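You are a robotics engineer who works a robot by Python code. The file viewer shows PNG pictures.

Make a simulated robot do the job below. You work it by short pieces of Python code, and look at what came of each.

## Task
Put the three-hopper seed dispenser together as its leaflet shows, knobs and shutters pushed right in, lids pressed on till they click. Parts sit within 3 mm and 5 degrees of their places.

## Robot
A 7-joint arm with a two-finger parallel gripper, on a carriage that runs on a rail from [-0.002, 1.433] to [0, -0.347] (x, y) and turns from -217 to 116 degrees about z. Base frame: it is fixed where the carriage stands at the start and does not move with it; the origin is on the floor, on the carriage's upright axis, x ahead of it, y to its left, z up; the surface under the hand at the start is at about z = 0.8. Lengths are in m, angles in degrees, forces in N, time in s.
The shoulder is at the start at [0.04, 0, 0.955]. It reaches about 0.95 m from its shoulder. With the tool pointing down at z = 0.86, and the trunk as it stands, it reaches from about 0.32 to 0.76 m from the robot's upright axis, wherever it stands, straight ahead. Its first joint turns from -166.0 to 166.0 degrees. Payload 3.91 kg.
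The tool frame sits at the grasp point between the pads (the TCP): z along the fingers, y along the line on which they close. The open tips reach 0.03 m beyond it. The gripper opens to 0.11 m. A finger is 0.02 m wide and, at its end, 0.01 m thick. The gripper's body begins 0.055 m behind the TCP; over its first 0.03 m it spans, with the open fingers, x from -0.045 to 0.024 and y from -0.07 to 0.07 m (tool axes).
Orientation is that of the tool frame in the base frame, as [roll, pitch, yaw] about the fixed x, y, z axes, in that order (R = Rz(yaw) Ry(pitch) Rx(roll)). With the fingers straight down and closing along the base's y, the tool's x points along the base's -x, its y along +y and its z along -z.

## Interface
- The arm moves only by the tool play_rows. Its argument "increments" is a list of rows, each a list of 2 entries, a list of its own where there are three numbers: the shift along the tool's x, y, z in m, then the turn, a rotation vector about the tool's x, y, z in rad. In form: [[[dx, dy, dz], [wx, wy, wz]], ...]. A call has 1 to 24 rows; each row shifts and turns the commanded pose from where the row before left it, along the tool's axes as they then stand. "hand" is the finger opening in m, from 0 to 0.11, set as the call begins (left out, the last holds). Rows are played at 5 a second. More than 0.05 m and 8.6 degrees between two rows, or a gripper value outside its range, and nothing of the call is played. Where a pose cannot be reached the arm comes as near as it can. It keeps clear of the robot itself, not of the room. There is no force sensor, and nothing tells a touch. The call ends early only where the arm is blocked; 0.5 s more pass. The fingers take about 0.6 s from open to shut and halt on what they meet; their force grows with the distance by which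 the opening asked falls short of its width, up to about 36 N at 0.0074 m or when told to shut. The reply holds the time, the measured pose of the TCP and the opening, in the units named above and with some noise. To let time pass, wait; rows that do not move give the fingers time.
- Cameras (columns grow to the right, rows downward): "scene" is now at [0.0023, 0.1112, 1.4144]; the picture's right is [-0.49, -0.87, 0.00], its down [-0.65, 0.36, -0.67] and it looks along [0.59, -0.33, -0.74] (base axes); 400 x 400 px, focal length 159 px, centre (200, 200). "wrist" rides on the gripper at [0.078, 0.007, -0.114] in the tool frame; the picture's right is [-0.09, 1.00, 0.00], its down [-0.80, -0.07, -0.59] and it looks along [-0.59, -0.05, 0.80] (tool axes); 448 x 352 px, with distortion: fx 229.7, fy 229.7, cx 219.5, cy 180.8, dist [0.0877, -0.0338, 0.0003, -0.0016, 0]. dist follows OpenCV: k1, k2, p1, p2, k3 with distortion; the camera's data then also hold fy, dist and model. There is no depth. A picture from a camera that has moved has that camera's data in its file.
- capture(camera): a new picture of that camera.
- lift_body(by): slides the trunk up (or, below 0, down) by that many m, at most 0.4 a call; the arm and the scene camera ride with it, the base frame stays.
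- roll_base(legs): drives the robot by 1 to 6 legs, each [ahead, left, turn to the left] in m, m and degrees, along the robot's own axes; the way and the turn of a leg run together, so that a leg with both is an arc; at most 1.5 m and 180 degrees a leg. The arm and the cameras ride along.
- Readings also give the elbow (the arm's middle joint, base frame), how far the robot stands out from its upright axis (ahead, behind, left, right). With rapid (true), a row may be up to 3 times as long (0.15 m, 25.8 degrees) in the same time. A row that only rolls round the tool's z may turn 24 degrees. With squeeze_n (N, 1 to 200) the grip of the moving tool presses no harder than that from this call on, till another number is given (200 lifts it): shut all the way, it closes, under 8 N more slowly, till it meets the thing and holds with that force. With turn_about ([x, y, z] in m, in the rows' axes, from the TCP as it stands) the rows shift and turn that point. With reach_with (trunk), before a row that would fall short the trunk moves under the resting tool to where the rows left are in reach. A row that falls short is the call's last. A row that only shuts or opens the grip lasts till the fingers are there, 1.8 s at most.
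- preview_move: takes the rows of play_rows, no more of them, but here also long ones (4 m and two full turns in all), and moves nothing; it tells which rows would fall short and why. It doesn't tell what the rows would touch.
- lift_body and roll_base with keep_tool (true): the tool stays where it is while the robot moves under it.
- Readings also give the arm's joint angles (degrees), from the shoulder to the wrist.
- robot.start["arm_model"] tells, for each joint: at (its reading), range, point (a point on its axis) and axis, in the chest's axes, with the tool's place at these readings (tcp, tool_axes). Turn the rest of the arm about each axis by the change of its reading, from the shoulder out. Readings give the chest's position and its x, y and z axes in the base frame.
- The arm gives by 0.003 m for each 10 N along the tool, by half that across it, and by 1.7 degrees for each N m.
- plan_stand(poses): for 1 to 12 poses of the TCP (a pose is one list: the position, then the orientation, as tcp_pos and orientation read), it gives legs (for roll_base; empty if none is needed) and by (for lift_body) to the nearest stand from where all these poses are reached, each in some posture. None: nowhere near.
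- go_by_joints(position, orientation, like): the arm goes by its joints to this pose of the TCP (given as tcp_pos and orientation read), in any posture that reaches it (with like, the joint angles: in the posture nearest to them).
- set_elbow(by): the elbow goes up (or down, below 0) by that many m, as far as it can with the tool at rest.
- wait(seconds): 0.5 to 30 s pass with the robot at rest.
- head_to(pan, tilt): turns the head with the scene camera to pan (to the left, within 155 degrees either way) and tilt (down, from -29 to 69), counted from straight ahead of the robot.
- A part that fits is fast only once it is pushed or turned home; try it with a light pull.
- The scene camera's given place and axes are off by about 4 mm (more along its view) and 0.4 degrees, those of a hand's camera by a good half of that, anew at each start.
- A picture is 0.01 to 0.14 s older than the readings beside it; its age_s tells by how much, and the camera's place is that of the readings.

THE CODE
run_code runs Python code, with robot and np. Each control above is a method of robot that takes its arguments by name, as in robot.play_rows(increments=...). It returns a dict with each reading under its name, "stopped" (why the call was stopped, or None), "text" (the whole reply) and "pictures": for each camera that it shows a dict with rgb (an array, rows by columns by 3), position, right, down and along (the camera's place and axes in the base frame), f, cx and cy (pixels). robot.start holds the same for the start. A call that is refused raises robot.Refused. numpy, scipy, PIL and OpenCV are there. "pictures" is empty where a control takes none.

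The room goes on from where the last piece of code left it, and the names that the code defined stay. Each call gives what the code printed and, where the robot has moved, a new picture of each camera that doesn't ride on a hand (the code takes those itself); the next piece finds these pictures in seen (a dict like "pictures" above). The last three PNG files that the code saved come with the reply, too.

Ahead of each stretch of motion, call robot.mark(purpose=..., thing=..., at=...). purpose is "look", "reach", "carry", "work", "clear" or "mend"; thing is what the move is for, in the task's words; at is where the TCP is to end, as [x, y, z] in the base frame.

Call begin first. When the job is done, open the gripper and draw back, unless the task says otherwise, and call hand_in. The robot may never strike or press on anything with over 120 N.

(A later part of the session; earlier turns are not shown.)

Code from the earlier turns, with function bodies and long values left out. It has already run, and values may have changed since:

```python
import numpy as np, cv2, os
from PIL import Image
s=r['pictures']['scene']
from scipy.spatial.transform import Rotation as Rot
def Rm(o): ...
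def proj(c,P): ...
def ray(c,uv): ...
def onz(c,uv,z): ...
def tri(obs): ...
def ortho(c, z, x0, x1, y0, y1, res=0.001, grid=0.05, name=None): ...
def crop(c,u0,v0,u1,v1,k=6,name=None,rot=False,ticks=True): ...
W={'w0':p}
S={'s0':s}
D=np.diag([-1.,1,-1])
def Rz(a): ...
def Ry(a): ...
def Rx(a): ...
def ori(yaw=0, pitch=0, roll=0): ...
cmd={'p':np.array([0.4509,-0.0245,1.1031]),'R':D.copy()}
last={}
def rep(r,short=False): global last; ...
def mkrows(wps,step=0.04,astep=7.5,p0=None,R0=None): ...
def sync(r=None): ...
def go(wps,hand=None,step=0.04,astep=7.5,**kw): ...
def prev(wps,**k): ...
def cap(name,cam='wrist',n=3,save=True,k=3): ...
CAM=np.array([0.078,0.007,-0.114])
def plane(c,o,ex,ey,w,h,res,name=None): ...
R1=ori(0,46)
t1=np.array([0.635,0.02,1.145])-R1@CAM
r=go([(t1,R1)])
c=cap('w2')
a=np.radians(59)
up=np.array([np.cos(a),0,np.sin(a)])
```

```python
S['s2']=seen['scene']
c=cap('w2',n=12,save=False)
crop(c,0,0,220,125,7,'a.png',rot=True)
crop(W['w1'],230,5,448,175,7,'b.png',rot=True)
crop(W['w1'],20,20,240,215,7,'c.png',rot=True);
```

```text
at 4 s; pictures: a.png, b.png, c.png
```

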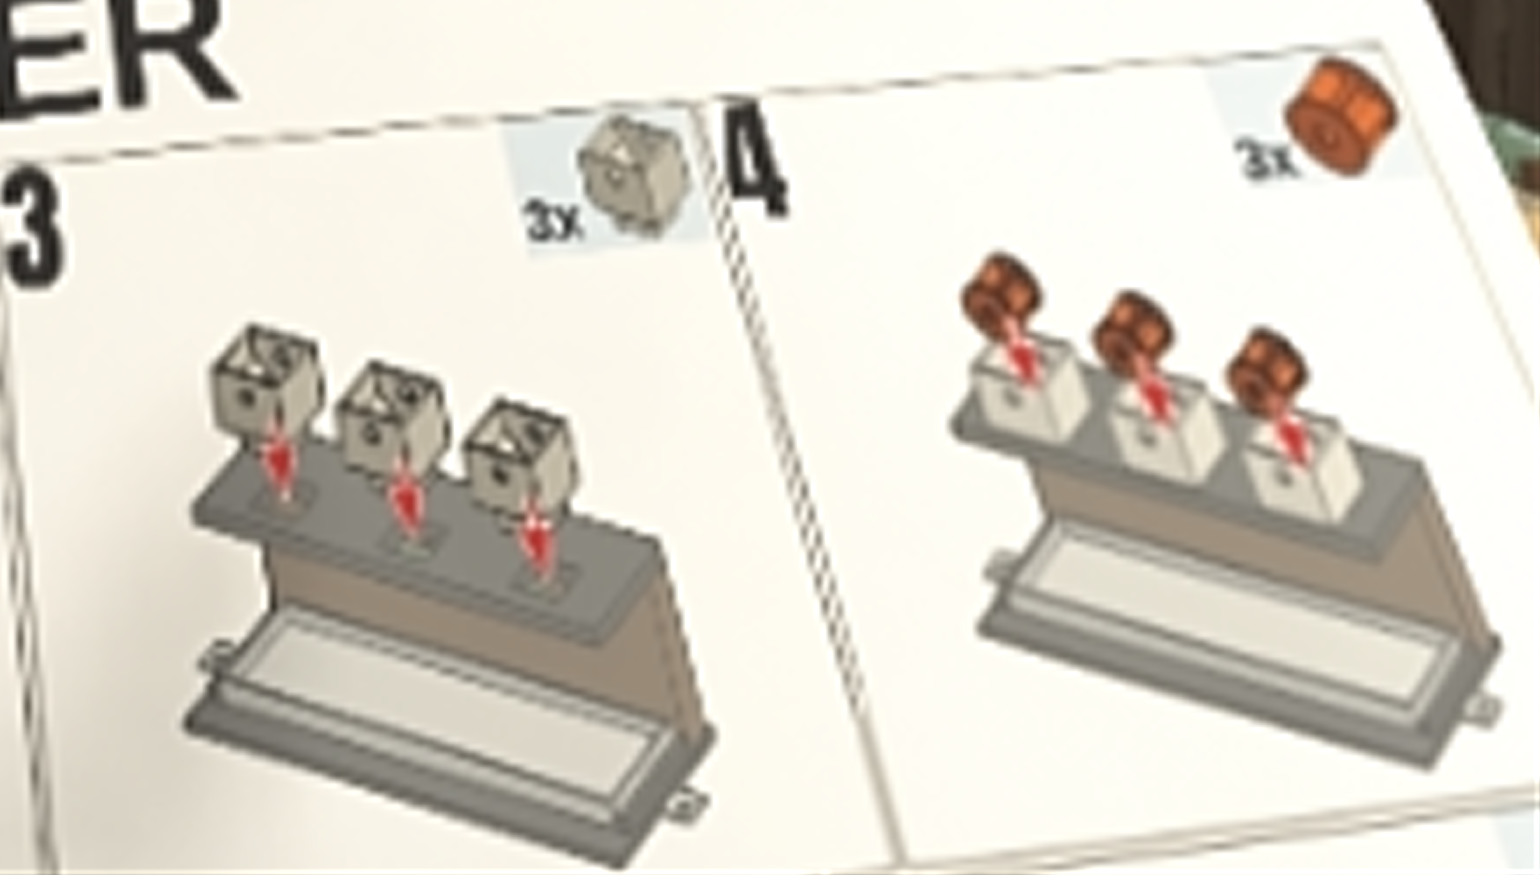

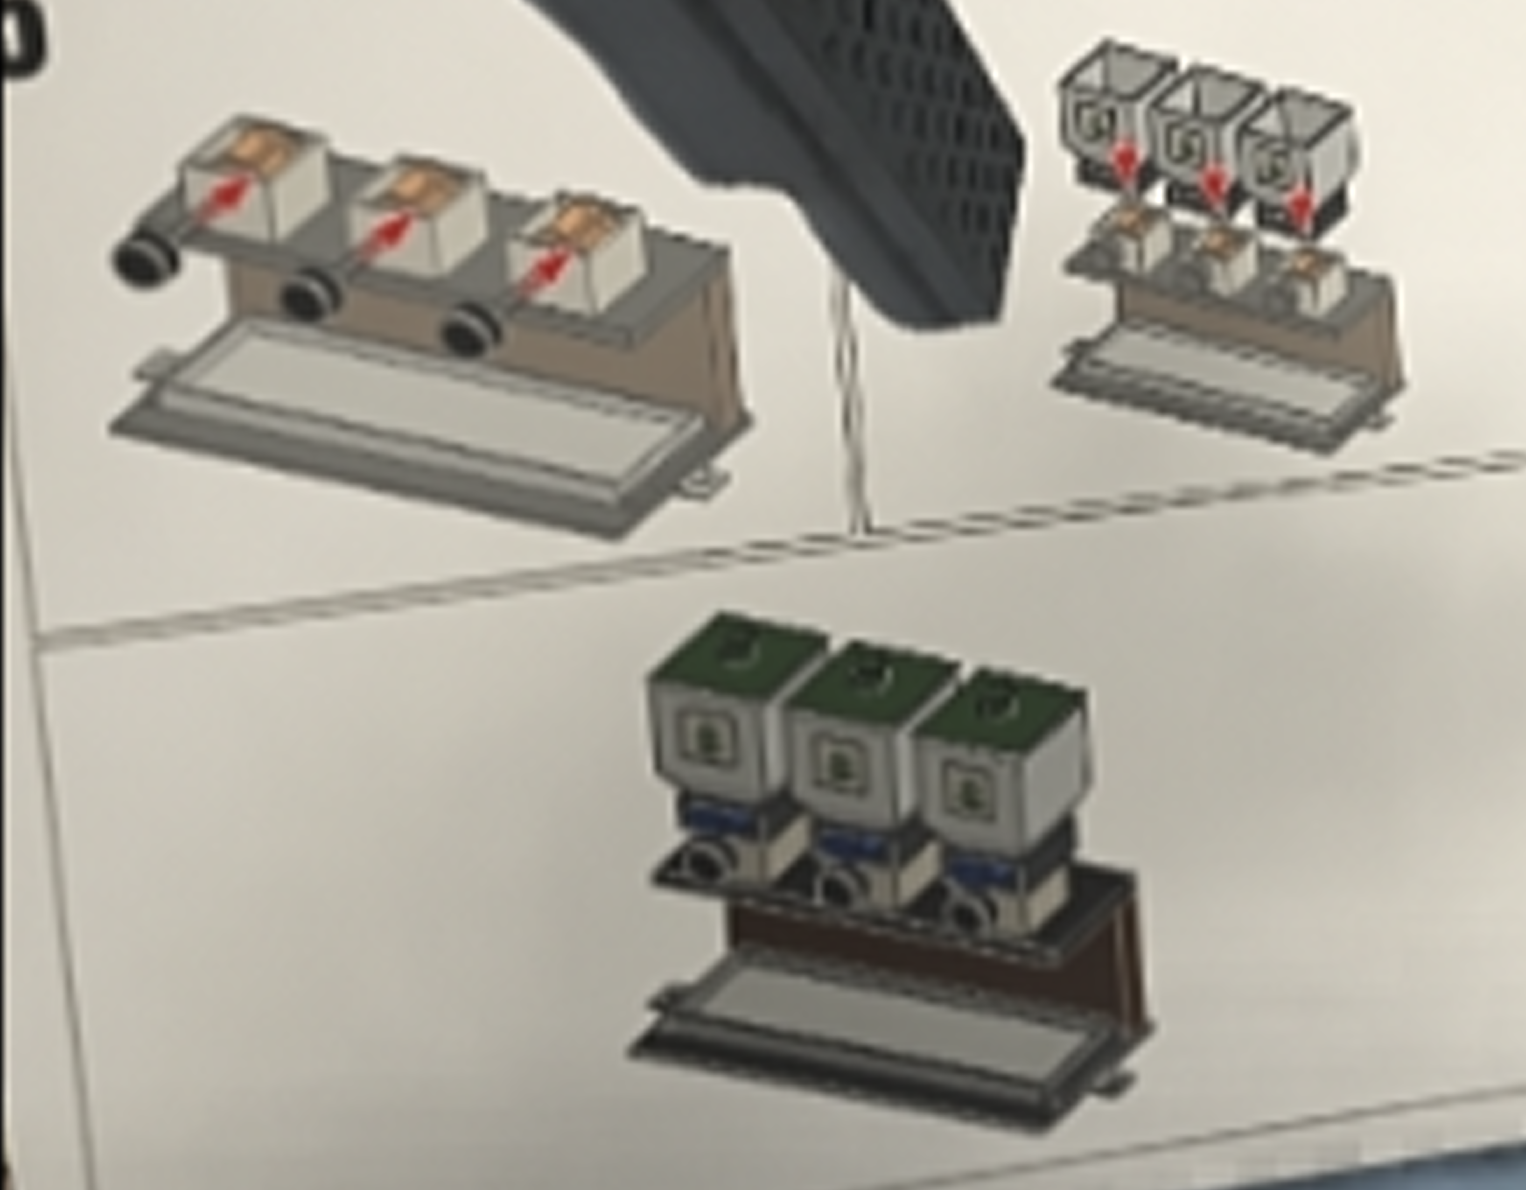

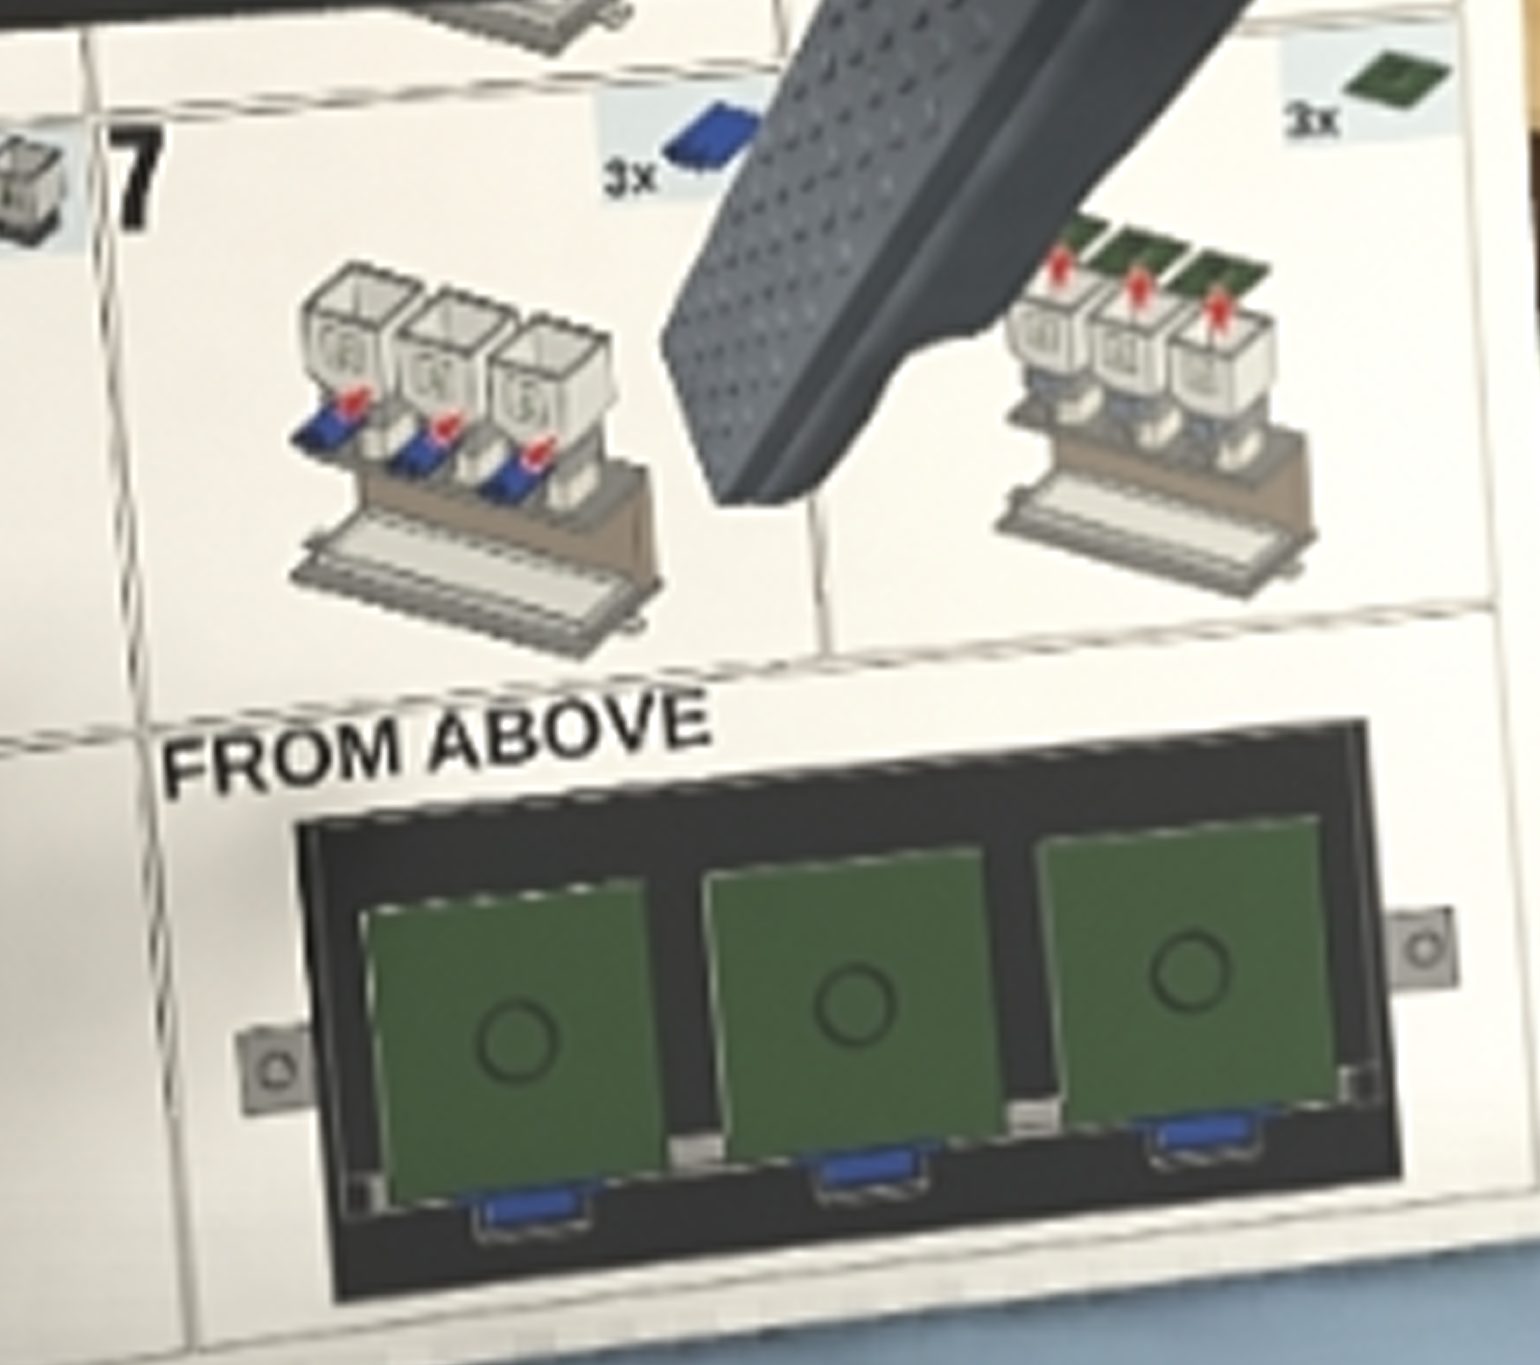

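```python
c=cap('s2','scene',n=8,save=False)
crop(c,170,100,310,230,9,'a.png')
ortho(c,0.8,0.25,1.0,-0.9,0.0,0.0008,name='b.png');
```

```text
at 4 s; pictures: a.png, b.png
```

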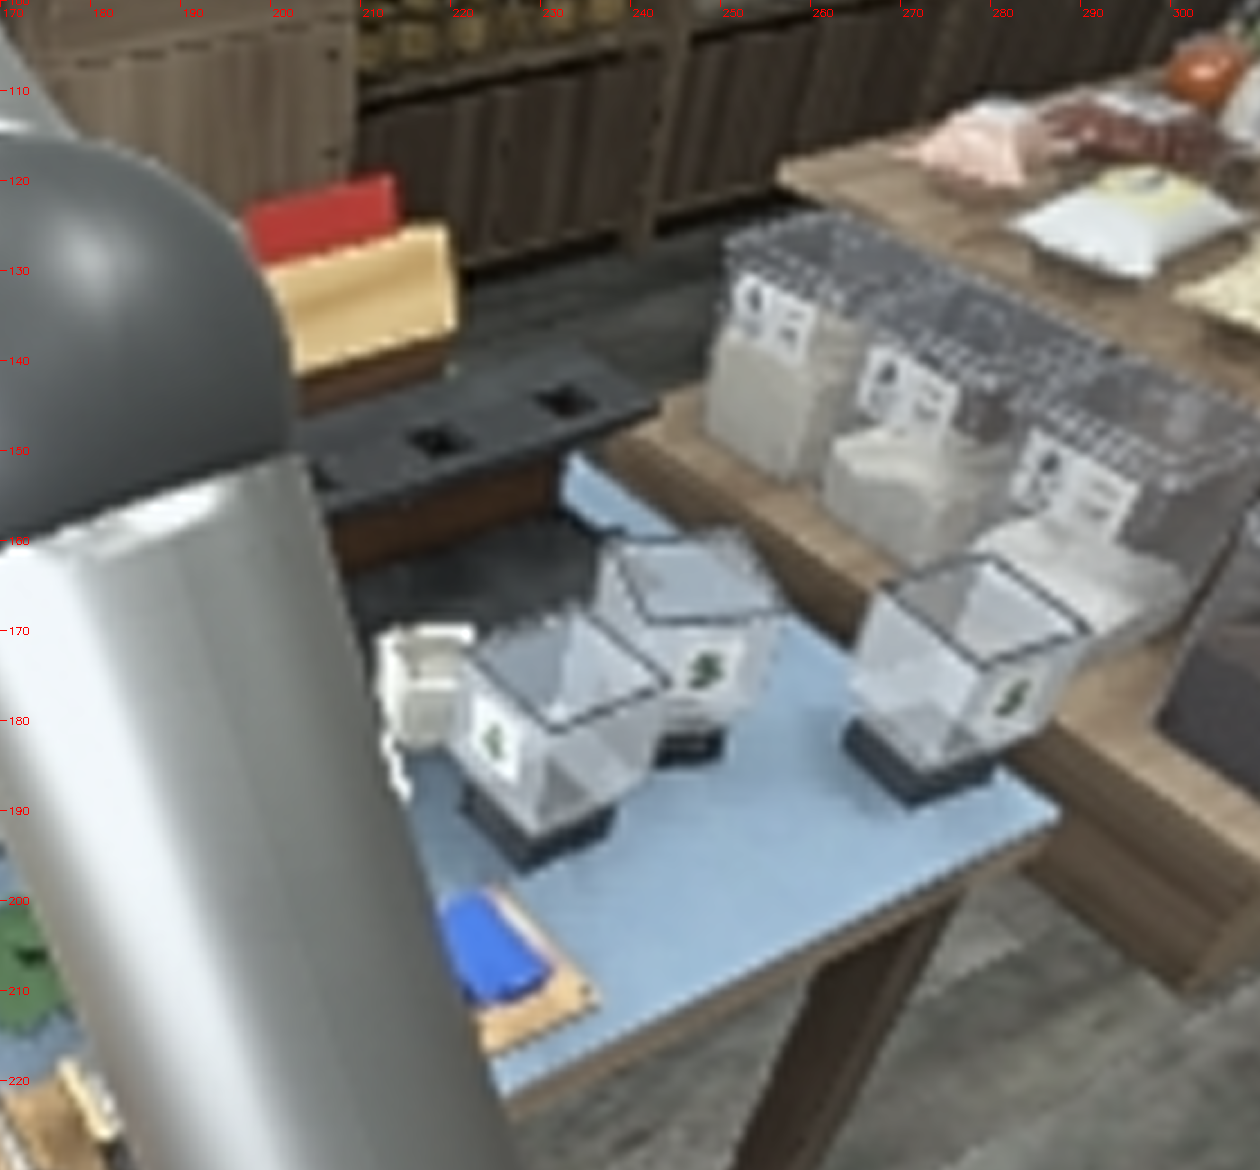

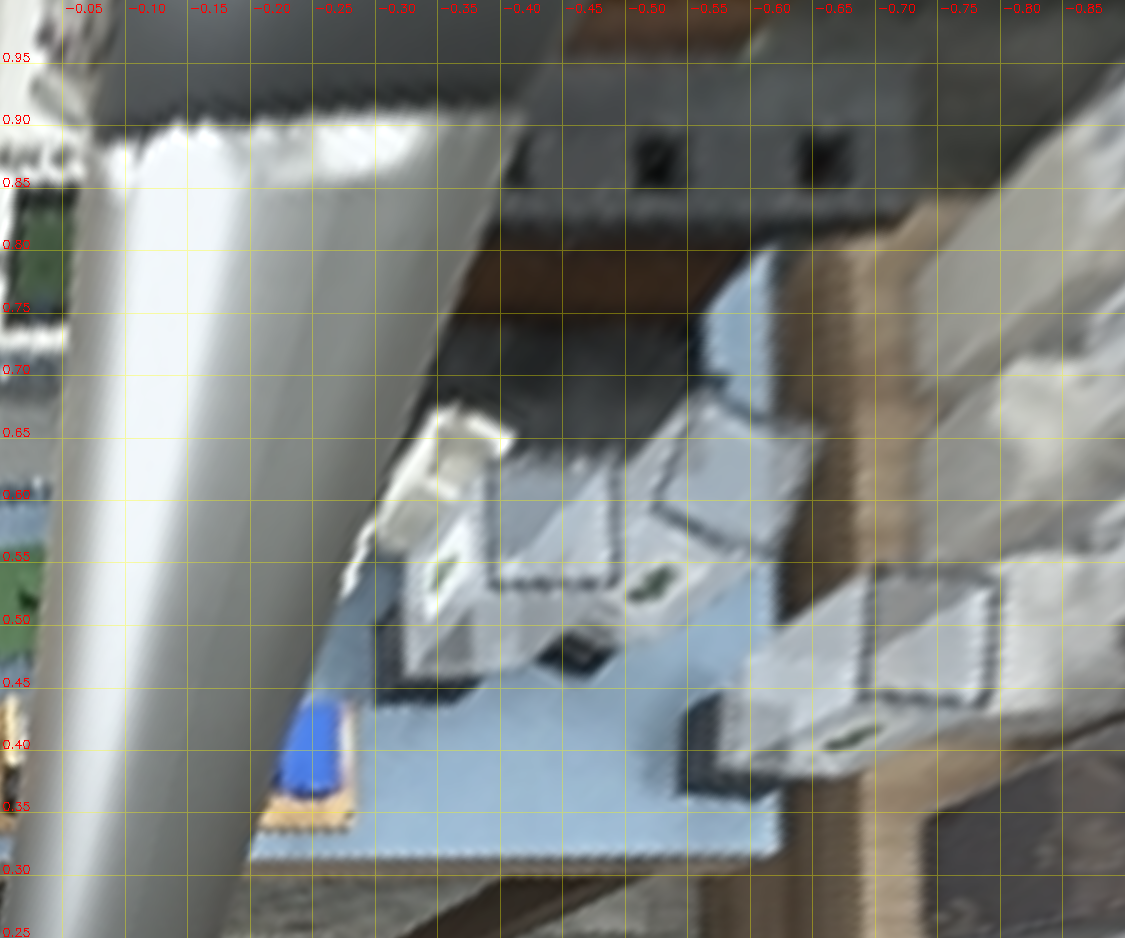

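```python
R1=ori(-90,4); t1=np.array([0.57,0.04,1.21])-R1@CAM
print(t1)
prev([(t1,R1)])
robot.mark(purpose='look',thing='stand and tray',at=t1.tolist())
r=go([(t1,R1)],astep=8.3)
c=cap('w3')
ortho(c,0.8,0.25,0.9,-0.5,0.1,0.0006,name='a.png');
```

```text
[ 0.563      -0.04576223  1.1017187 ]
13 every row is in reach
t=6.4 tcp [ 0.5625 -0.0462  1.1009] err mm [-0.5 -0.4 -0.8] err deg [-0.2  0.1 -0.1] open 0.1098 stop None
   joints [-16.4, 21.2, -28.0, 75.9, 5.6, 84.6, 79.7] base [0.0009, -0.0024, 0.3] chest z 0.955
at 6 s; pictures: scene, w3.png, a.png
```

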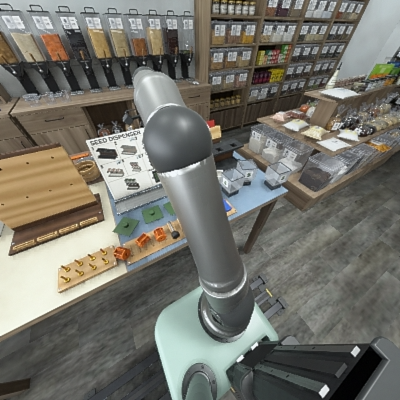

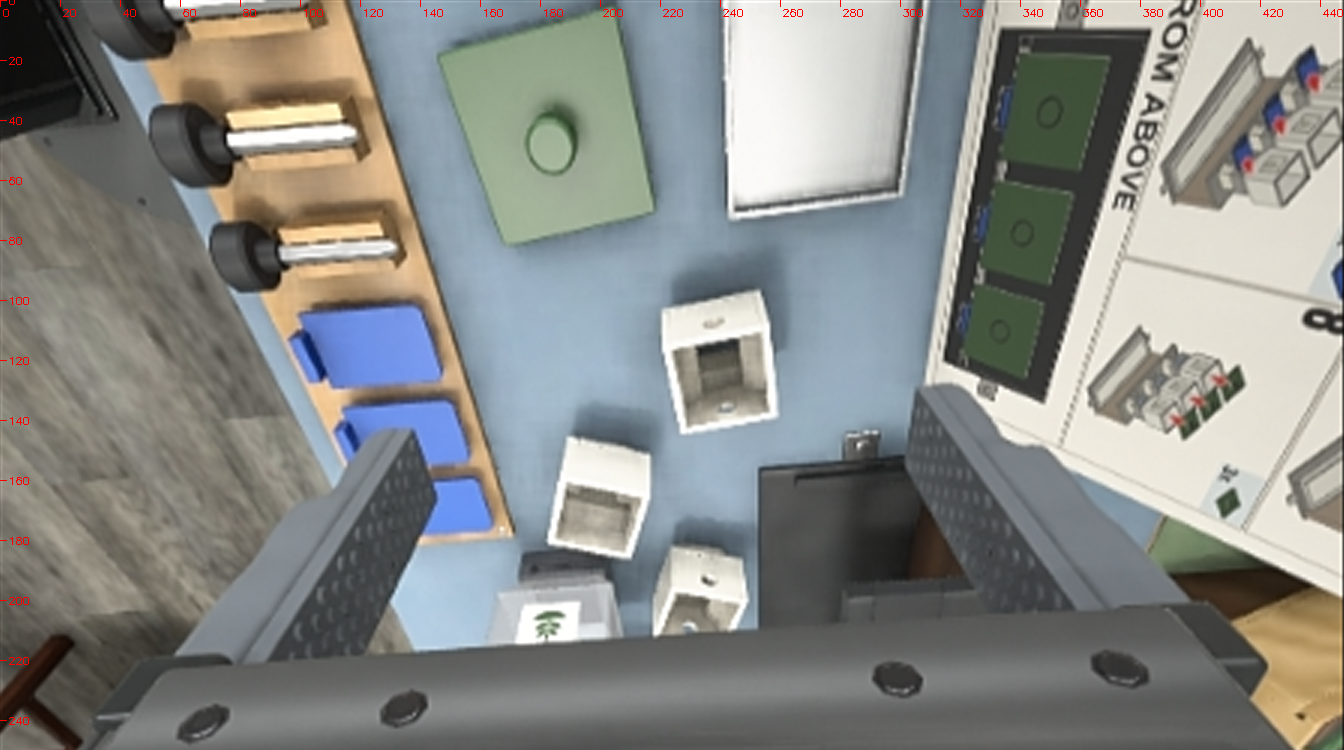

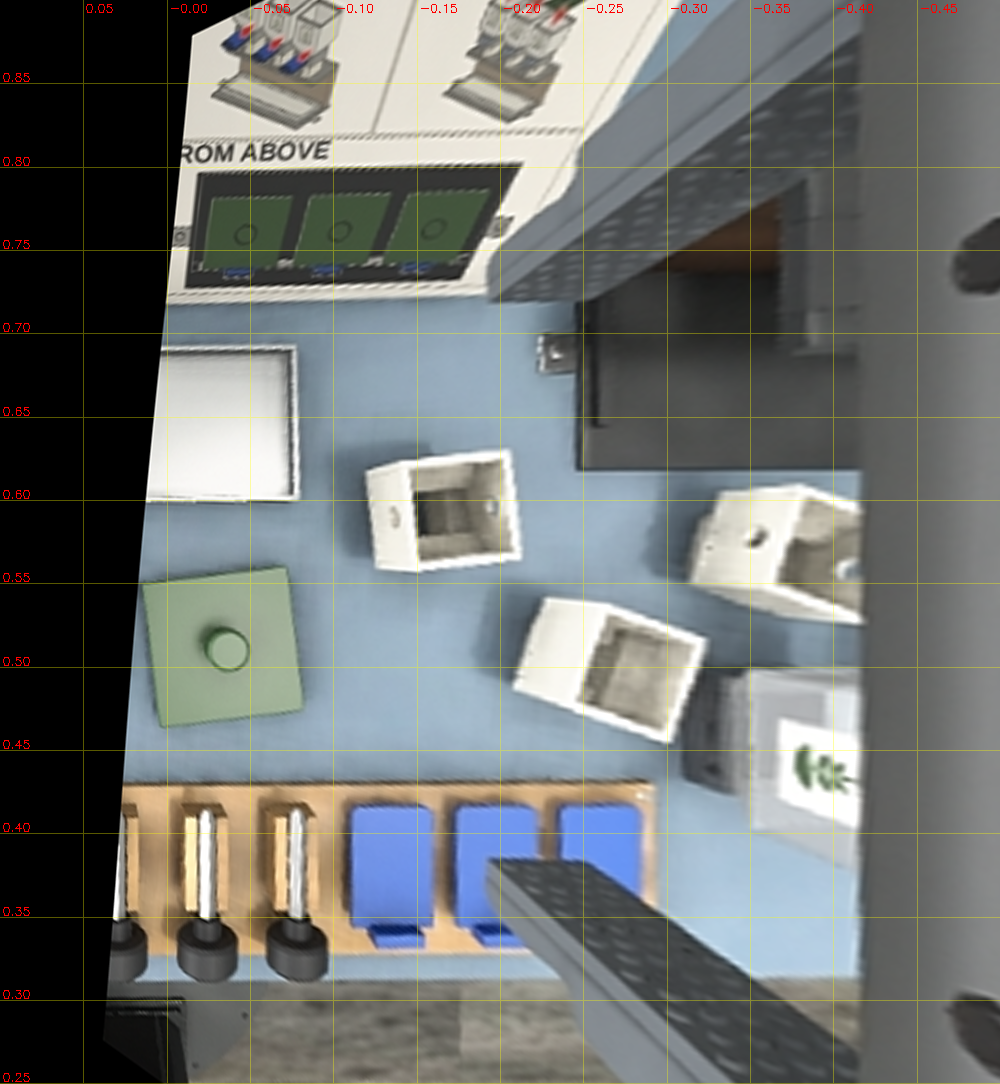

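```python
c=cap('w3',n=8,save=False)
robot.mark(purpose='look',thing='stand',at=(cmd['p']+[0,-0.25,0]).tolist())
r=robot.roll_base(legs=[[0,-0.25,0]])
print(r['text'])
cmd['p']=cmd['p']+[0,-0.25,0]; rep(r)
c=cap('w4',n=8)
ortho(c,0.8,0.25,0.9,-0.75,-0.15,0.0006,name='a.png');
```

```text
clock: 8.4
tcp_pos: [0.5629, -0.298, 1.1003]
orientation: [-179.9, 4.2, 89.9]
opening: 0.1098
joint angles: [-16.3, 21.2, -27.9, 75.9, 5.6, 84.6, 79.6]
elbow: [0.2081, -0.2206, 1.2983]
trunk travel left (down, up): [-0.4, 0.19]
robot x, y, heading: [0.0006, -0.2497, 0.1]
stands out: [0.633, 0.209, 1.894, 0.306]
chest position: [-0.0001, -0.2503, 0.9544]
chest axes: [[1.0, -0.0015, 0.0001], [0.0015, 1.0, 0.0001], [-0.0001, -0.0001, 1.0]]
head pan, tilt: [-29.0, 47.7]
t=8.4 tcp [ 0.5629 -0.298   1.1003] err mm [-0.1 -2.2 -1.4] err deg [-0.2  0.1 -0.1] open 0.1098 stop None
   joints [-16.3, 21.2, -27.9, 75.9, 5.6, 84.6, 79.6] base [0.0006, -0.2497, 0.1] chest z 0.9544
at 8 s; pictures: scene, w4.png, a.png
```

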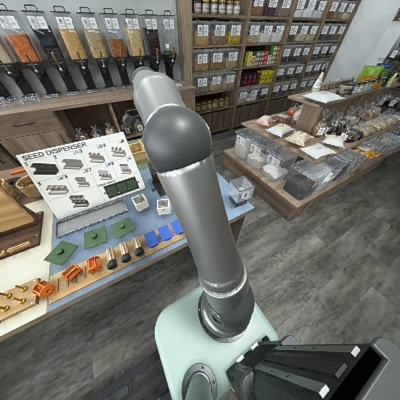

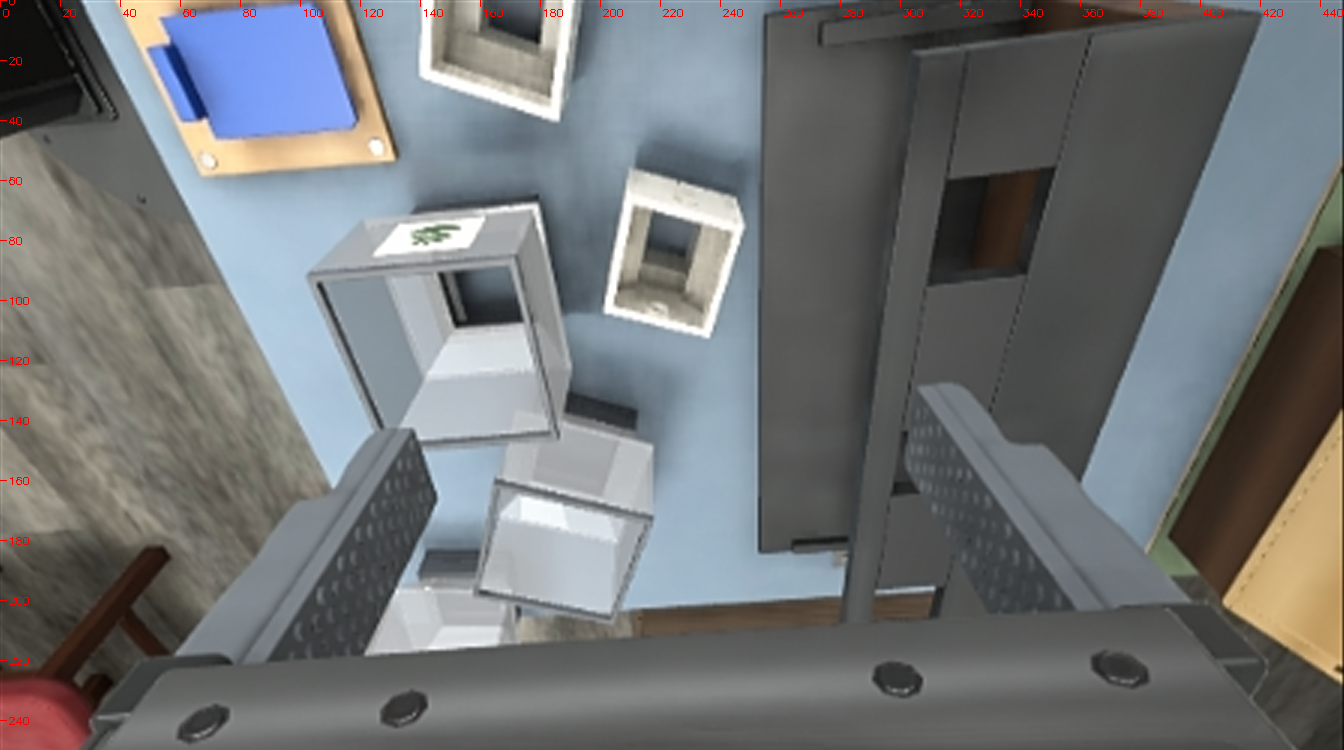

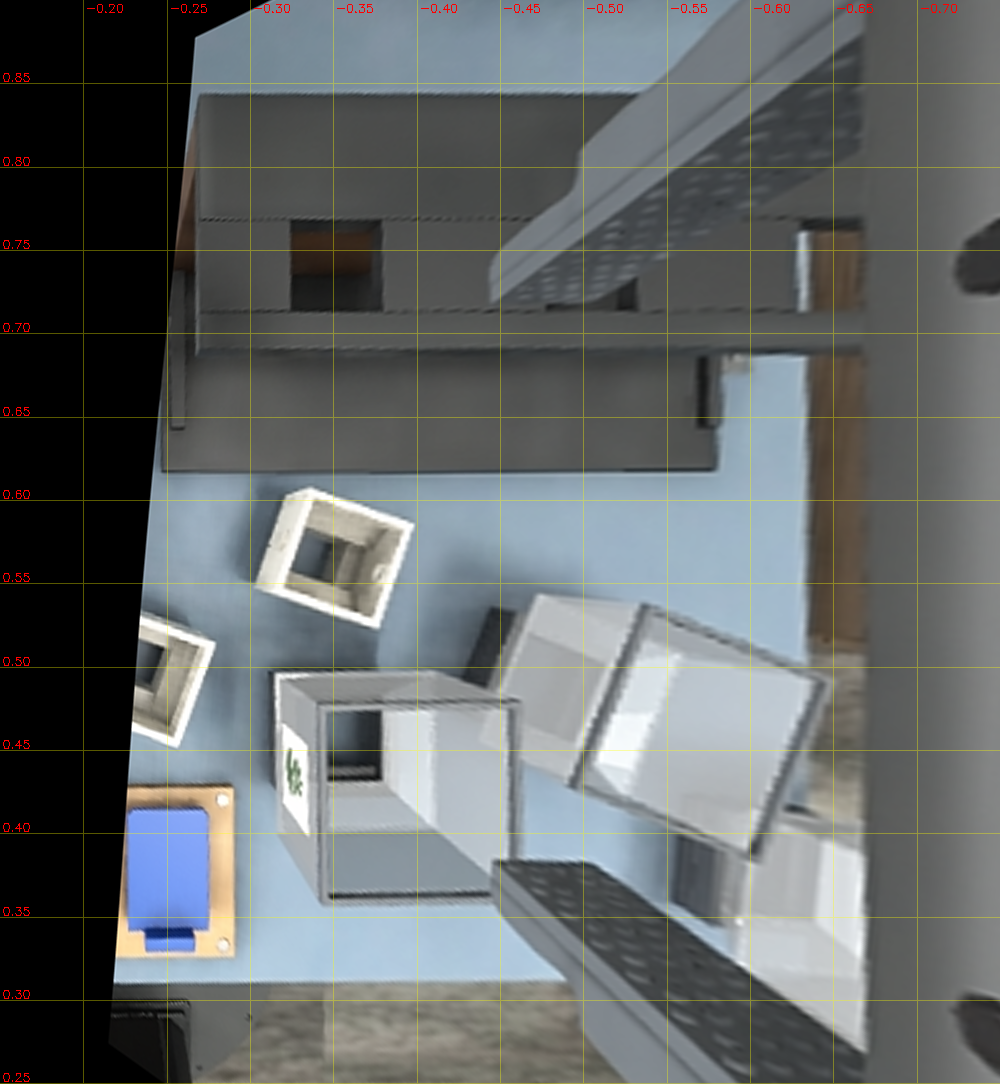

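```python
crop(W['w4'],190,0,430,215,6,'a.png')
crop(W['w3'],170,55,350,220,8,'b.png')
crop(W['w0'],0,55,230,230,6,'c.png');
```

```text
at 8 s; pictures: a.png, b.png, c.png
```

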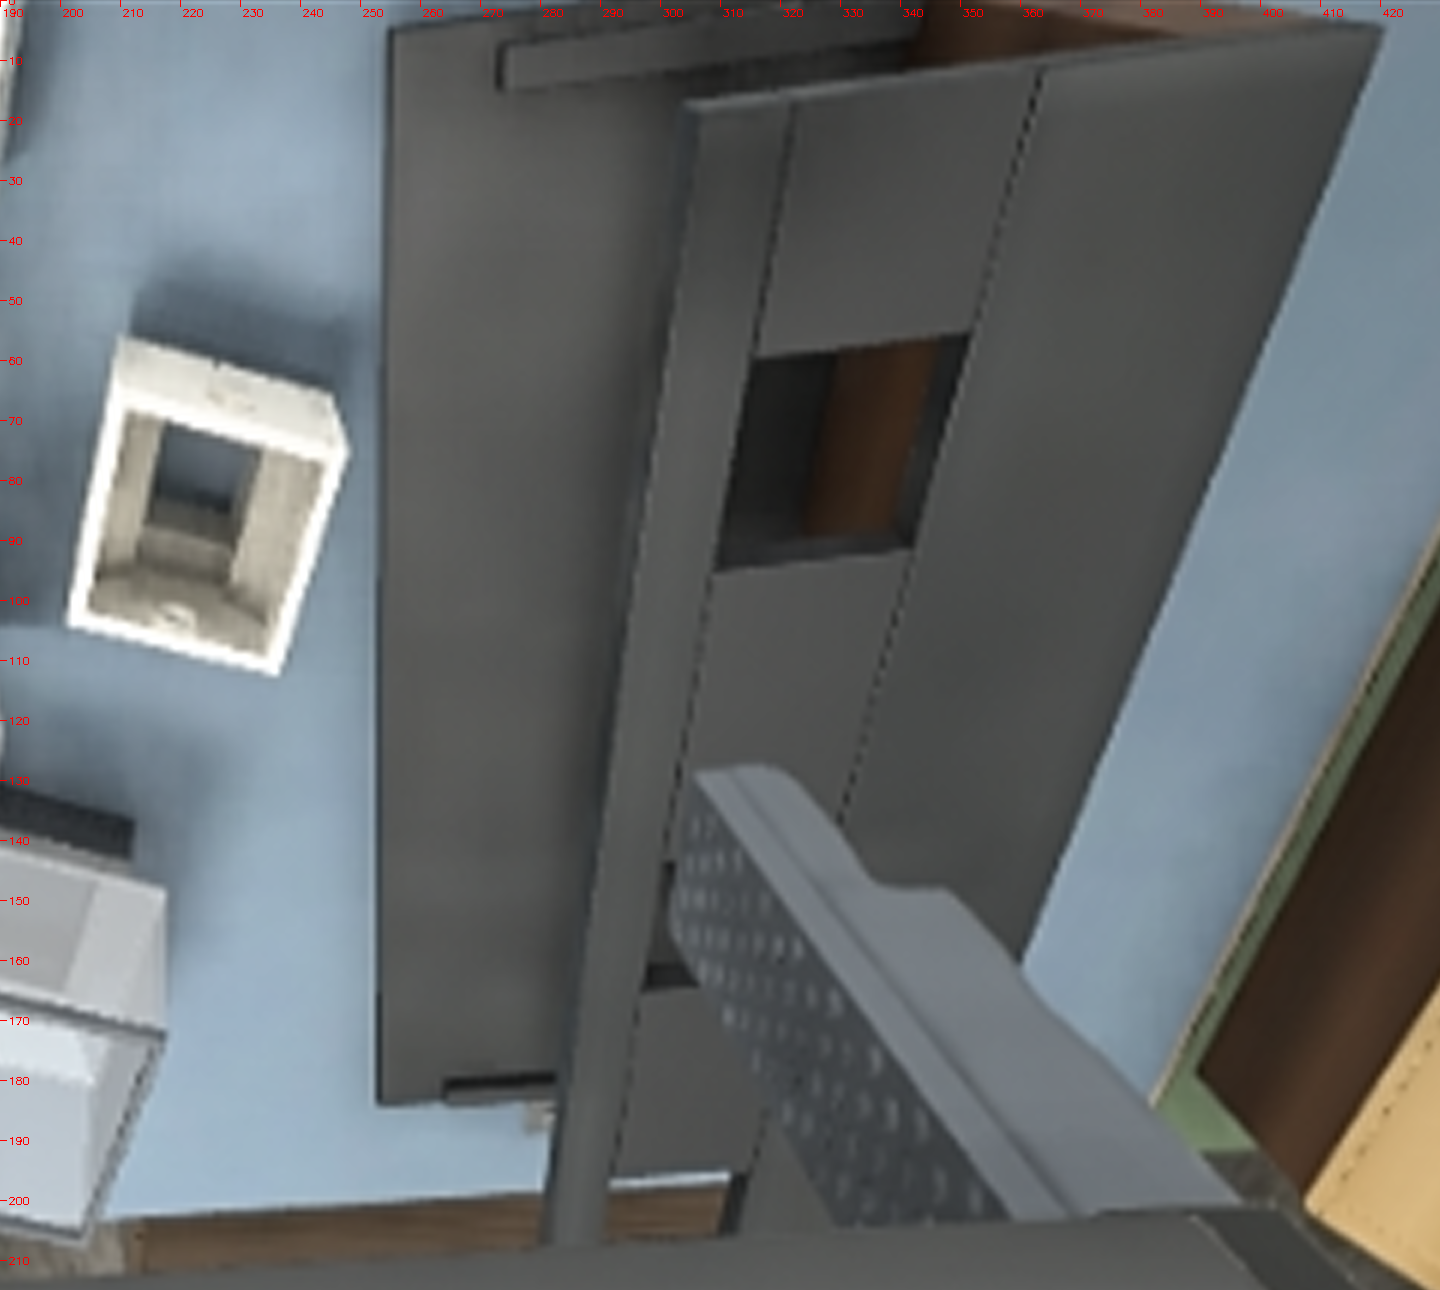

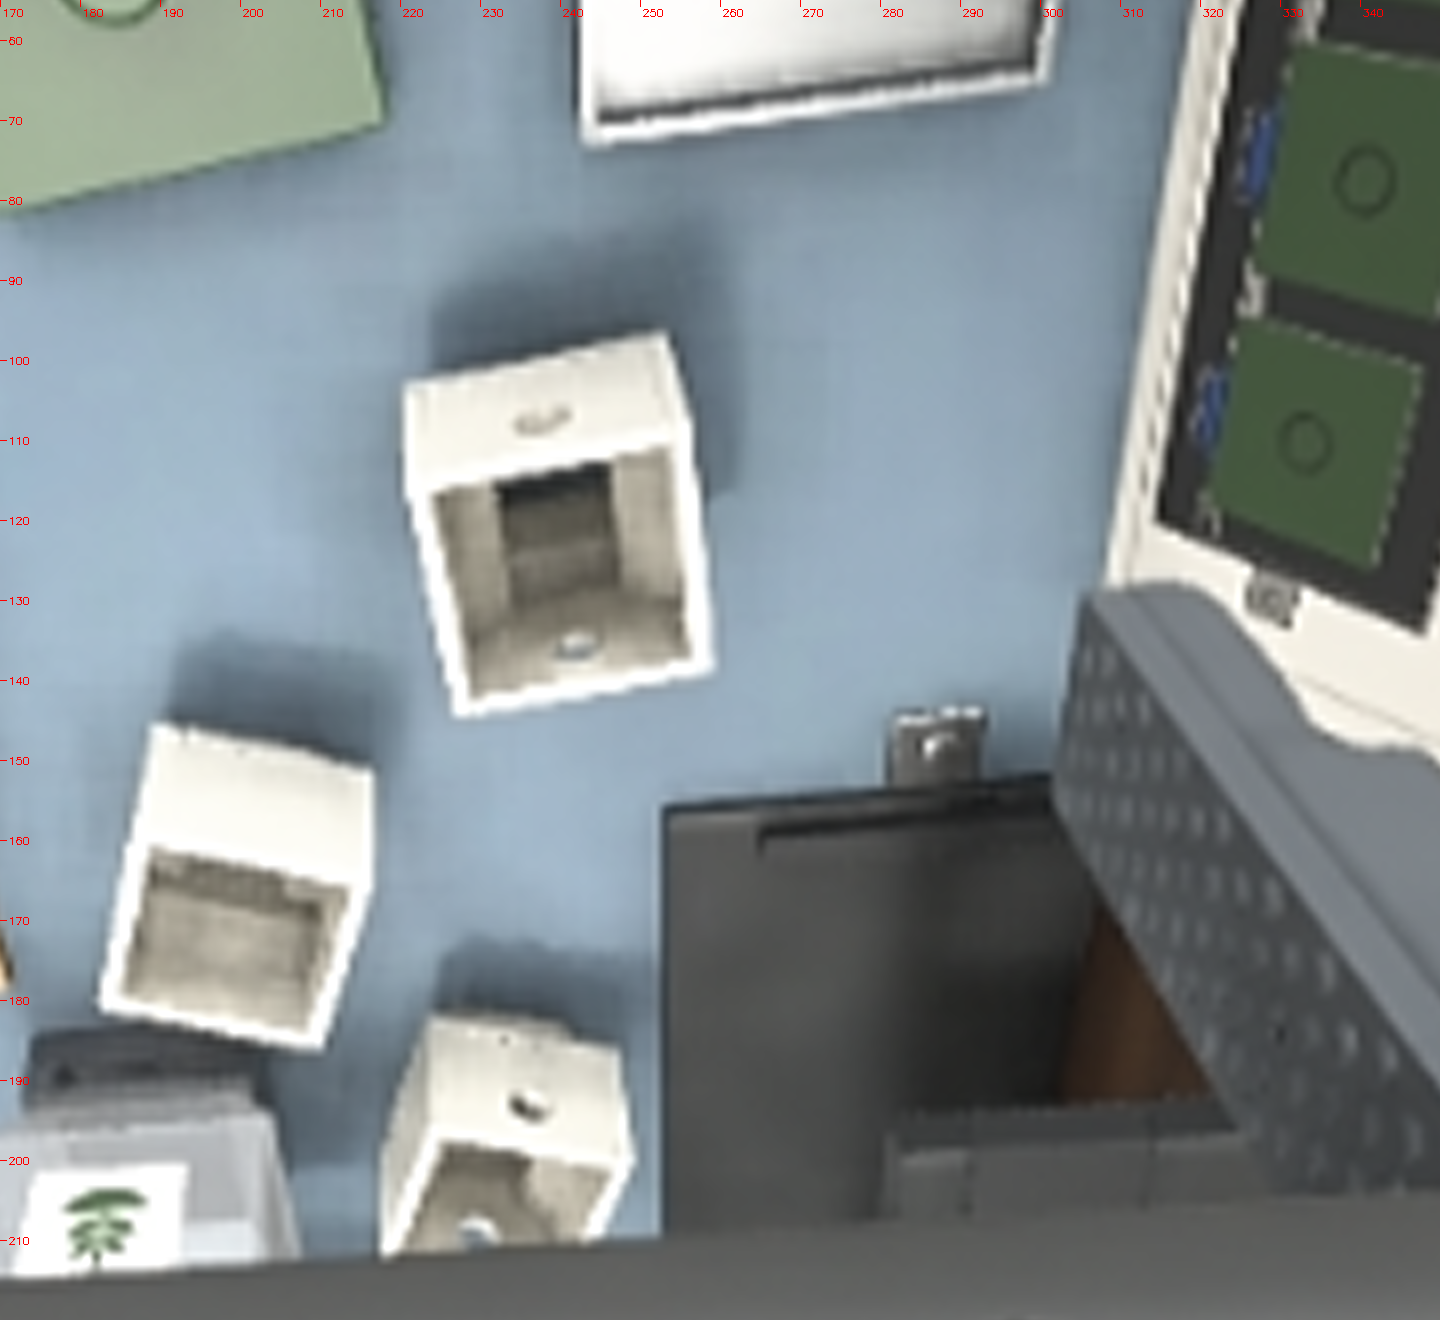

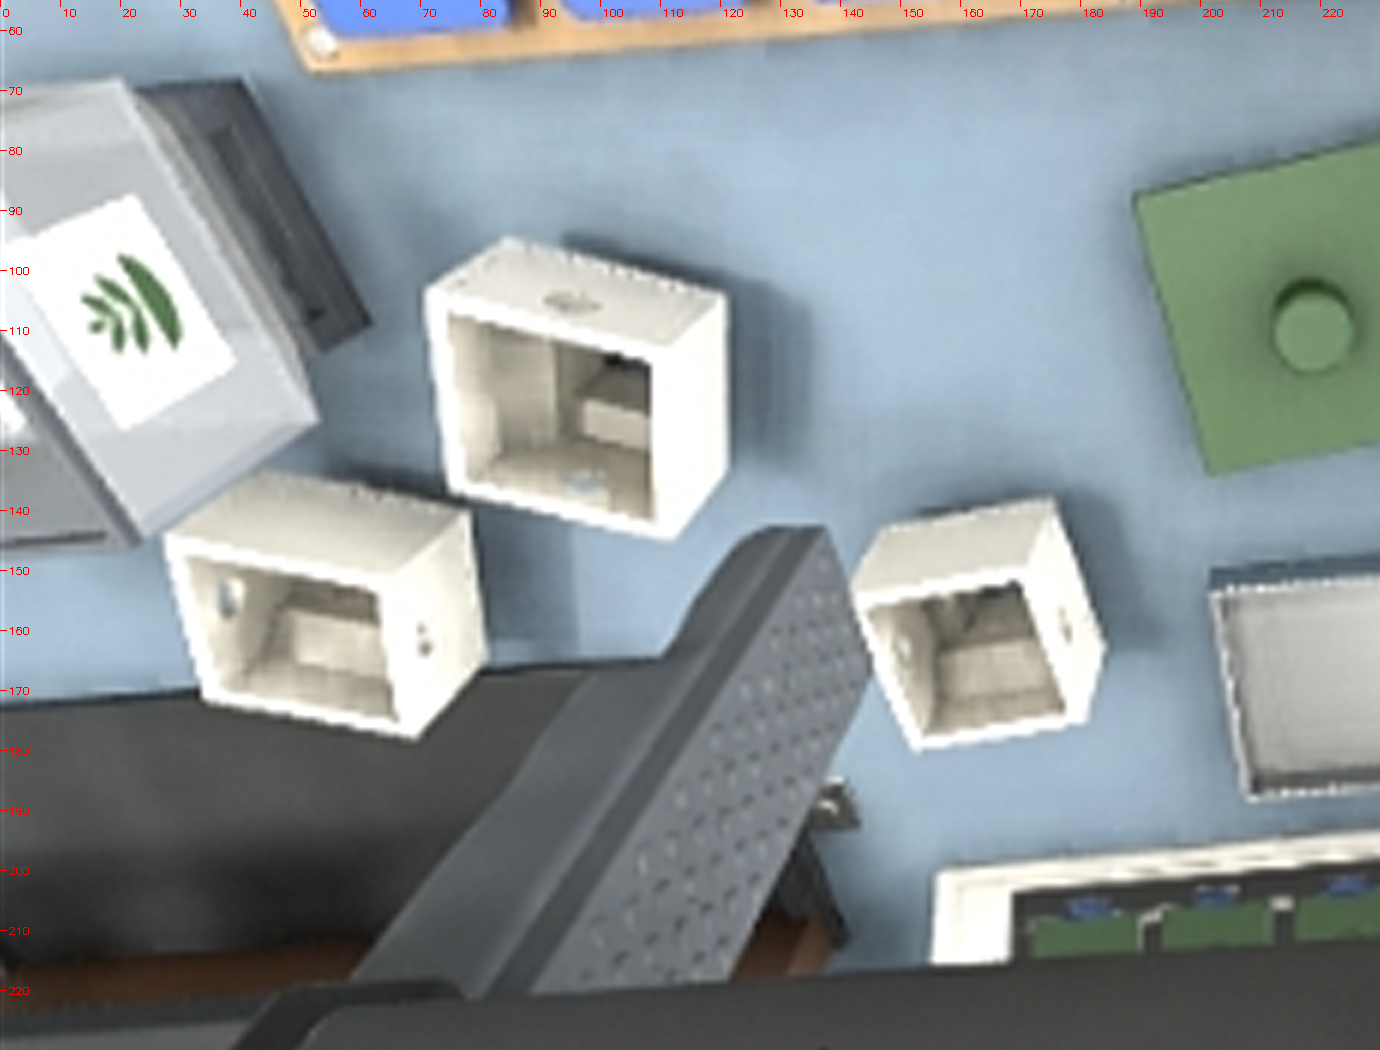

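```python
PTS={
'A_np':{'w3':(220.8,115.5),'w0':(172,148.5)},'A_fp':{'w3':(256.3,109),'w0':(181,175.3)},
'A_fm':{'w3':(259.4,138.7),'w0':(152.5,180)},'A_nm':{'w3':(227,144.6),'w0':(141.5,154)},
'B_nm':{'w0':(70.7,103.3),'w3':(182.3,181),'w4':(139.7,25.5)},'B_fm':{'w0':(74.7,137),'w3':(210.3,186.2),'w4':(186,40)},
'B_np':{'w0':(110.5,111.7),'w3':(187,158.5)},'B_fp':{'w0':(112,145),'w3':(216.5,164.5)},
'C_nm':{'w0':(27.3,144),'w4':(201,104)},'C_np':{'w0':(66,151.5),'w4':(208.5,64.5)},
'C_fp':{'w0':(69.3,178.3),'w4':(248.3,74.7),'w3':(249.3,199.8)},'C_fm':{'w0':(33.7,171.7),'w4':(236.3,112.5)},
'tabscrew':{'w0':(138,189),'w3':(287,148)},
'bscrew':{'w0':(53.5,62),'w4':(125,48.7),'w3':(167.3,176)},
'basecorner':{'w3':(252.8,155.7),'w4':(254.7,5)},
'shelfcorner':{'w3':(282.5,199.3),'w4':(306,17.8)},
'guideL':{'w3':(265.5,159.7),'w4':(274.3,7.8)},
'tray_nm':{'w0':(202,153.3),'w3':(243,73)},'tray_fm':{'w0':(207.7,188.3),'w3':(301,65)},
'lid1_nm':{'w0':(189,88),'w3':(168.8,81.3)},'lid1_fm':{'w0':(201.7,134),'w3':(218,70.3)},
'lid1_knob':{'w0':(219,110),'w3':(183.7,48)},
'Cbot':{'w0':(81,165),'w4':(245.3,65.5),'w3':(247.3,186)},
'hop1_fp':{'w0':(23.3,146),'w4':(172,85)},
}
for k,v in PTS.items():
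    P,e=tri([(W[n],uv) for n,uv in v.items()]); print(k,P.round(4),np.round(e,1))
```

```text
A_np [ 0.5589 -0.1188  0.8598] [1.4 1.3]
A_fp [ 0.6149 -0.113   0.862 ] [1.2 0.9]
A_fm [ 0.6218 -0.1684  0.8599] [0.4 0.4]
A_nm [ 0.5652 -0.1738  0.8596] [1. 1.]
B_nm [ 0.4705 -0.2496  0.8615] [0.5 0.6 1.1]
B_fm [ 0.5239 -0.2689  0.8614] [0.2 0.7 0.9]
B_np [ 0.4892 -0.2002  0.8553] [0.8 0.6]
B_fp [ 0.543  -0.2159  0.8606] [0.3 0.3]
C_nm [ 0.5304 -0.3519  0.8596] [0.9 0.7]
C_np [ 0.5489 -0.2985  0.8588] [1.1 1.2]
C_fp [ 0.6032 -0.3167  0.8608] [0.2 0.7 0.3]
C_fm [ 0.5836 -0.3701  0.8613] [0.3 0.2]
tabscrew [ 0.6893 -0.2352  0.7954] [0.4 0.4]
bscrew [ 0.4227 -0.2821  0.8029] [0.3 1.3 0.7]
basecorner [ 0.6178 -0.2473  0.7972] [0.2 0.4]
shelfcorner [ 0.653  -0.251   0.9283] [0.6 1. ]
guideL [ 0.6431 -0.2518  0.8091] [0.3 0.4]
tray_nm [ 0.5991 -0.0741  0.812 ] [0.8 1.2]
tray_fm [ 0.6898 -0.0729  0.8108] [0.5 0.7]
lid1_nm [ 0.4763 -0.0794  0.8031] [0.5 0.7]
lid1_fm [ 0.5598 -0.0688  0.8065] [0.4 0.5]
lid1_knob [ 0.5127 -0.0314  0.818 ] [0.6 0.9]
Cbot [ 0.6029 -0.3167  0.8161] [0.1 0.6 0.4]
hop1_fp [ 0.506  -0.3019  0.9205] [0.9 0.8]
at 8 s; pictures: none, as the robot has not moved
```

```python
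from scipy.optimize import least_squares
def camR(c): 
    M=np.stack([c['right'],c['down'],c['along']],1); u,_,vt=np.linalg.svd(M); return u@vt
DELTA=np.zeros(6)
def corr(c,d=None):
    d=DELTA if d is None else d
    Rc=camR(c); R2=Rc@Rot.from_rotvec(d[3:]).as_matrix()
    o=dict(c); o['position']=c['position']+Rc@d[:3]; o['right'],o['down'],o['along']=R2.T
    return o
def ba(PTS,sig=0.6,verbose=True):
    keys=list(PTS); P0=np.array([tri([(W[n],uv) for n,uv in PTS[k].items()])[0] for k in keys])
    names=sorted({n for k in keys for n in PTS[k]})
    def f(x):
        d=x[:6]; P=x[6:6+3*len(keys)].reshape(-1,3); E=x[6+3*len(keys):].reshape(-1,6)
        cs={n:corr(W[n],d+E[i]) for i,n in enumerate(names)}
        res=[d[:3]/0.002,d[3:]/np.radians(0.25),(E[:,:3]/0.0003).ravel(),(E[:,3:]/np.radians(0.04)).ravel()]
        for k,Pk in zip(keys,P):
            for n,uv in PTS[k].items(): res.append((proj(cs[n],Pk)[0]-uv)/sig)
        return np.concatenate(res)
    so=least_squares(f,np.concatenate([np.zeros(6),P0.ravel(),np.zeros(6*len(names))]),loss='soft_l1',x_scale=0.001)
    cov=np.linalg.inv(so.jac.T@so.jac); sd=np.sqrt(np.diag(cov))[:6]
    d=so.x[:6]; print('delta mm',(d[:3]*1000).round(2),'deg',np.degrees(d[3:]).round(2),'sd',(sd[:3]*1000).round(2),np.degrees(sd[3:]).round(2),'cost',so.cost)
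    P=dict(zip(keys,so.x[6:6+3*len(keys)].reshape(-1,3)))
    if verbose:
        for k in keys: print(k,P[k].round(4),[round(float(np.linalg.norm(proj(corr(W[n],d),P[k])[0]-uv)),1) for n,uv in PTS[k].items()])
    return d,P
d,P=ba(PTS)
# camera in tool frame
c=W['w4']; rs=[robot.capture(camera='wrist') for i in range(5)]
print(rs[0].keys())
for r_ in rs: print(r_['pictures']['wrist']['position'],r_['pictures']['wrist']['along'])
CT=dict(W['w0']); CT['position']=D.T@(CT['position']-np.array([0.4509,-0.0245,1.1031]))
for k in ('right','down','along'): CT[k]=D.T@W['w0'][k]
print(CT['position'],camR(CT))
for dd in (np.zeros(6),d):
    print(proj(corr(CT,dd),[[0.01,-0.055,0.03],[-0.01,-0.055,0.03],[0.01,0.055,0.03],[-0.01,0.055,0.03]]).round(1))
crop(W['w4'],60,110,400,235,4,'a.png');
```

```text
delta mm [-1.69 -0.55 -0.51] deg [-0.19 -0.14  0.37] sd [1.52 1.61 1.8 ] [0.19 0.17 0.2 ] cost 7.244472136086147
A_np [ 0.5573 -0.1197  0.8617] [0.6, 0.7]
A_fp [ 0.6131 -0.1143  0.864 ] [0.3, 0.4]
A_fm [ 0.6196 -0.1696  0.8618] [0.2, 0.2]
A_nm [ 0.5631 -0.1743  0.8618] [0.4, 0.4]
B_nm [ 0.4687 -0.2493  0.8632] [0.1, 0.2, 0.2]
B_fm [ 0.5218 -0.2687  0.8634] [0.5, 0.3, 0.2]
B_np [ 0.4872 -0.1998  0.8579] [0.1, 0.2]
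B_fp [ 0.5406 -0.2161  0.8629] [0.2, 0.2]
C_nm [ 0.5284 -0.3521  0.8609] [0.2, 0.3]
C_np [ 0.5471 -0.299   0.8604] [0.6, 0.6]
C_fp [ 0.6006 -0.3171  0.863 ] [0.2, 0.1, 0.3]
C_fm [ 0.5812 -0.3707  0.8628] [0.2, 0.2]
tabscrew [ 0.6866 -0.2365  0.798 ] [0.0, 0.1]
bscrew [ 0.4212 -0.2814  0.8056] [0.3, 0.5, 0.8]
basecorner [ 0.6161 -0.248   0.7988] [0.2, 0.1]
shelfcorner [ 0.6505 -0.2514  0.9299] [0.2, 0.2]
guideL [ 0.6412 -0.2526  0.8108] [0.1, 0.0]
tray_nm [ 0.5977 -0.0754  0.8149] [0.4, 0.3]
tray_fm [ 0.688  -0.0746  0.8137] [0.1, 0.1]
lid1_nm [ 0.4754 -0.0796  0.8059] [0.1, 0.1]
lid1_fm [ 0.5586 -0.0696  0.8093] [0.2, 0.2]
lid1_knob [ 0.512  -0.0322  0.8206] [0.0, 0.1]
Cbot [ 0.6004 -0.3171  0.8185] [0.3, 0.1, 0.2]
hop1_fp [ 0.5041 -0.302   0.9218] [0.1, 0.1]
dict_keys(['stopped', 'text', 'taken', 'pictures'])
[ 0.5691 -0.2127  1.2085] [-0.0539 -0.6487 -0.7592]
[ 0.5691 -0.2127  1.2085] [-0.0539 -0.6487 -0.7592]
[ 0.5691 -0.2127  1.2085] [-0.0539 -0.6487 -0.7592]
[ 0.5691 -0.2127  1.2085] [-0.0539 -0.6487 -0.7592]
[ 0.5691 -0.2127  1.2085] [-0.0539 -0.6487 -0.7592]
[ 0.0785  0.0068 -0.1137] [[-0.08824392 -0.80152367 -0.59141594]
 [ 0.99609814 -0.07173975 -0.05139952]
 [-0.0012301  -0.59364401  0.80472683]]
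[[138.1 142.9]
 [146.4 167.3]
 [301.  129.6]
 [297.4 155.8]]
[[141.2 143.6]
 [149.5 167.8]
 [303.7 129.1]
 [300.1 155.3]]
at 8 s; pictures: a.png
```

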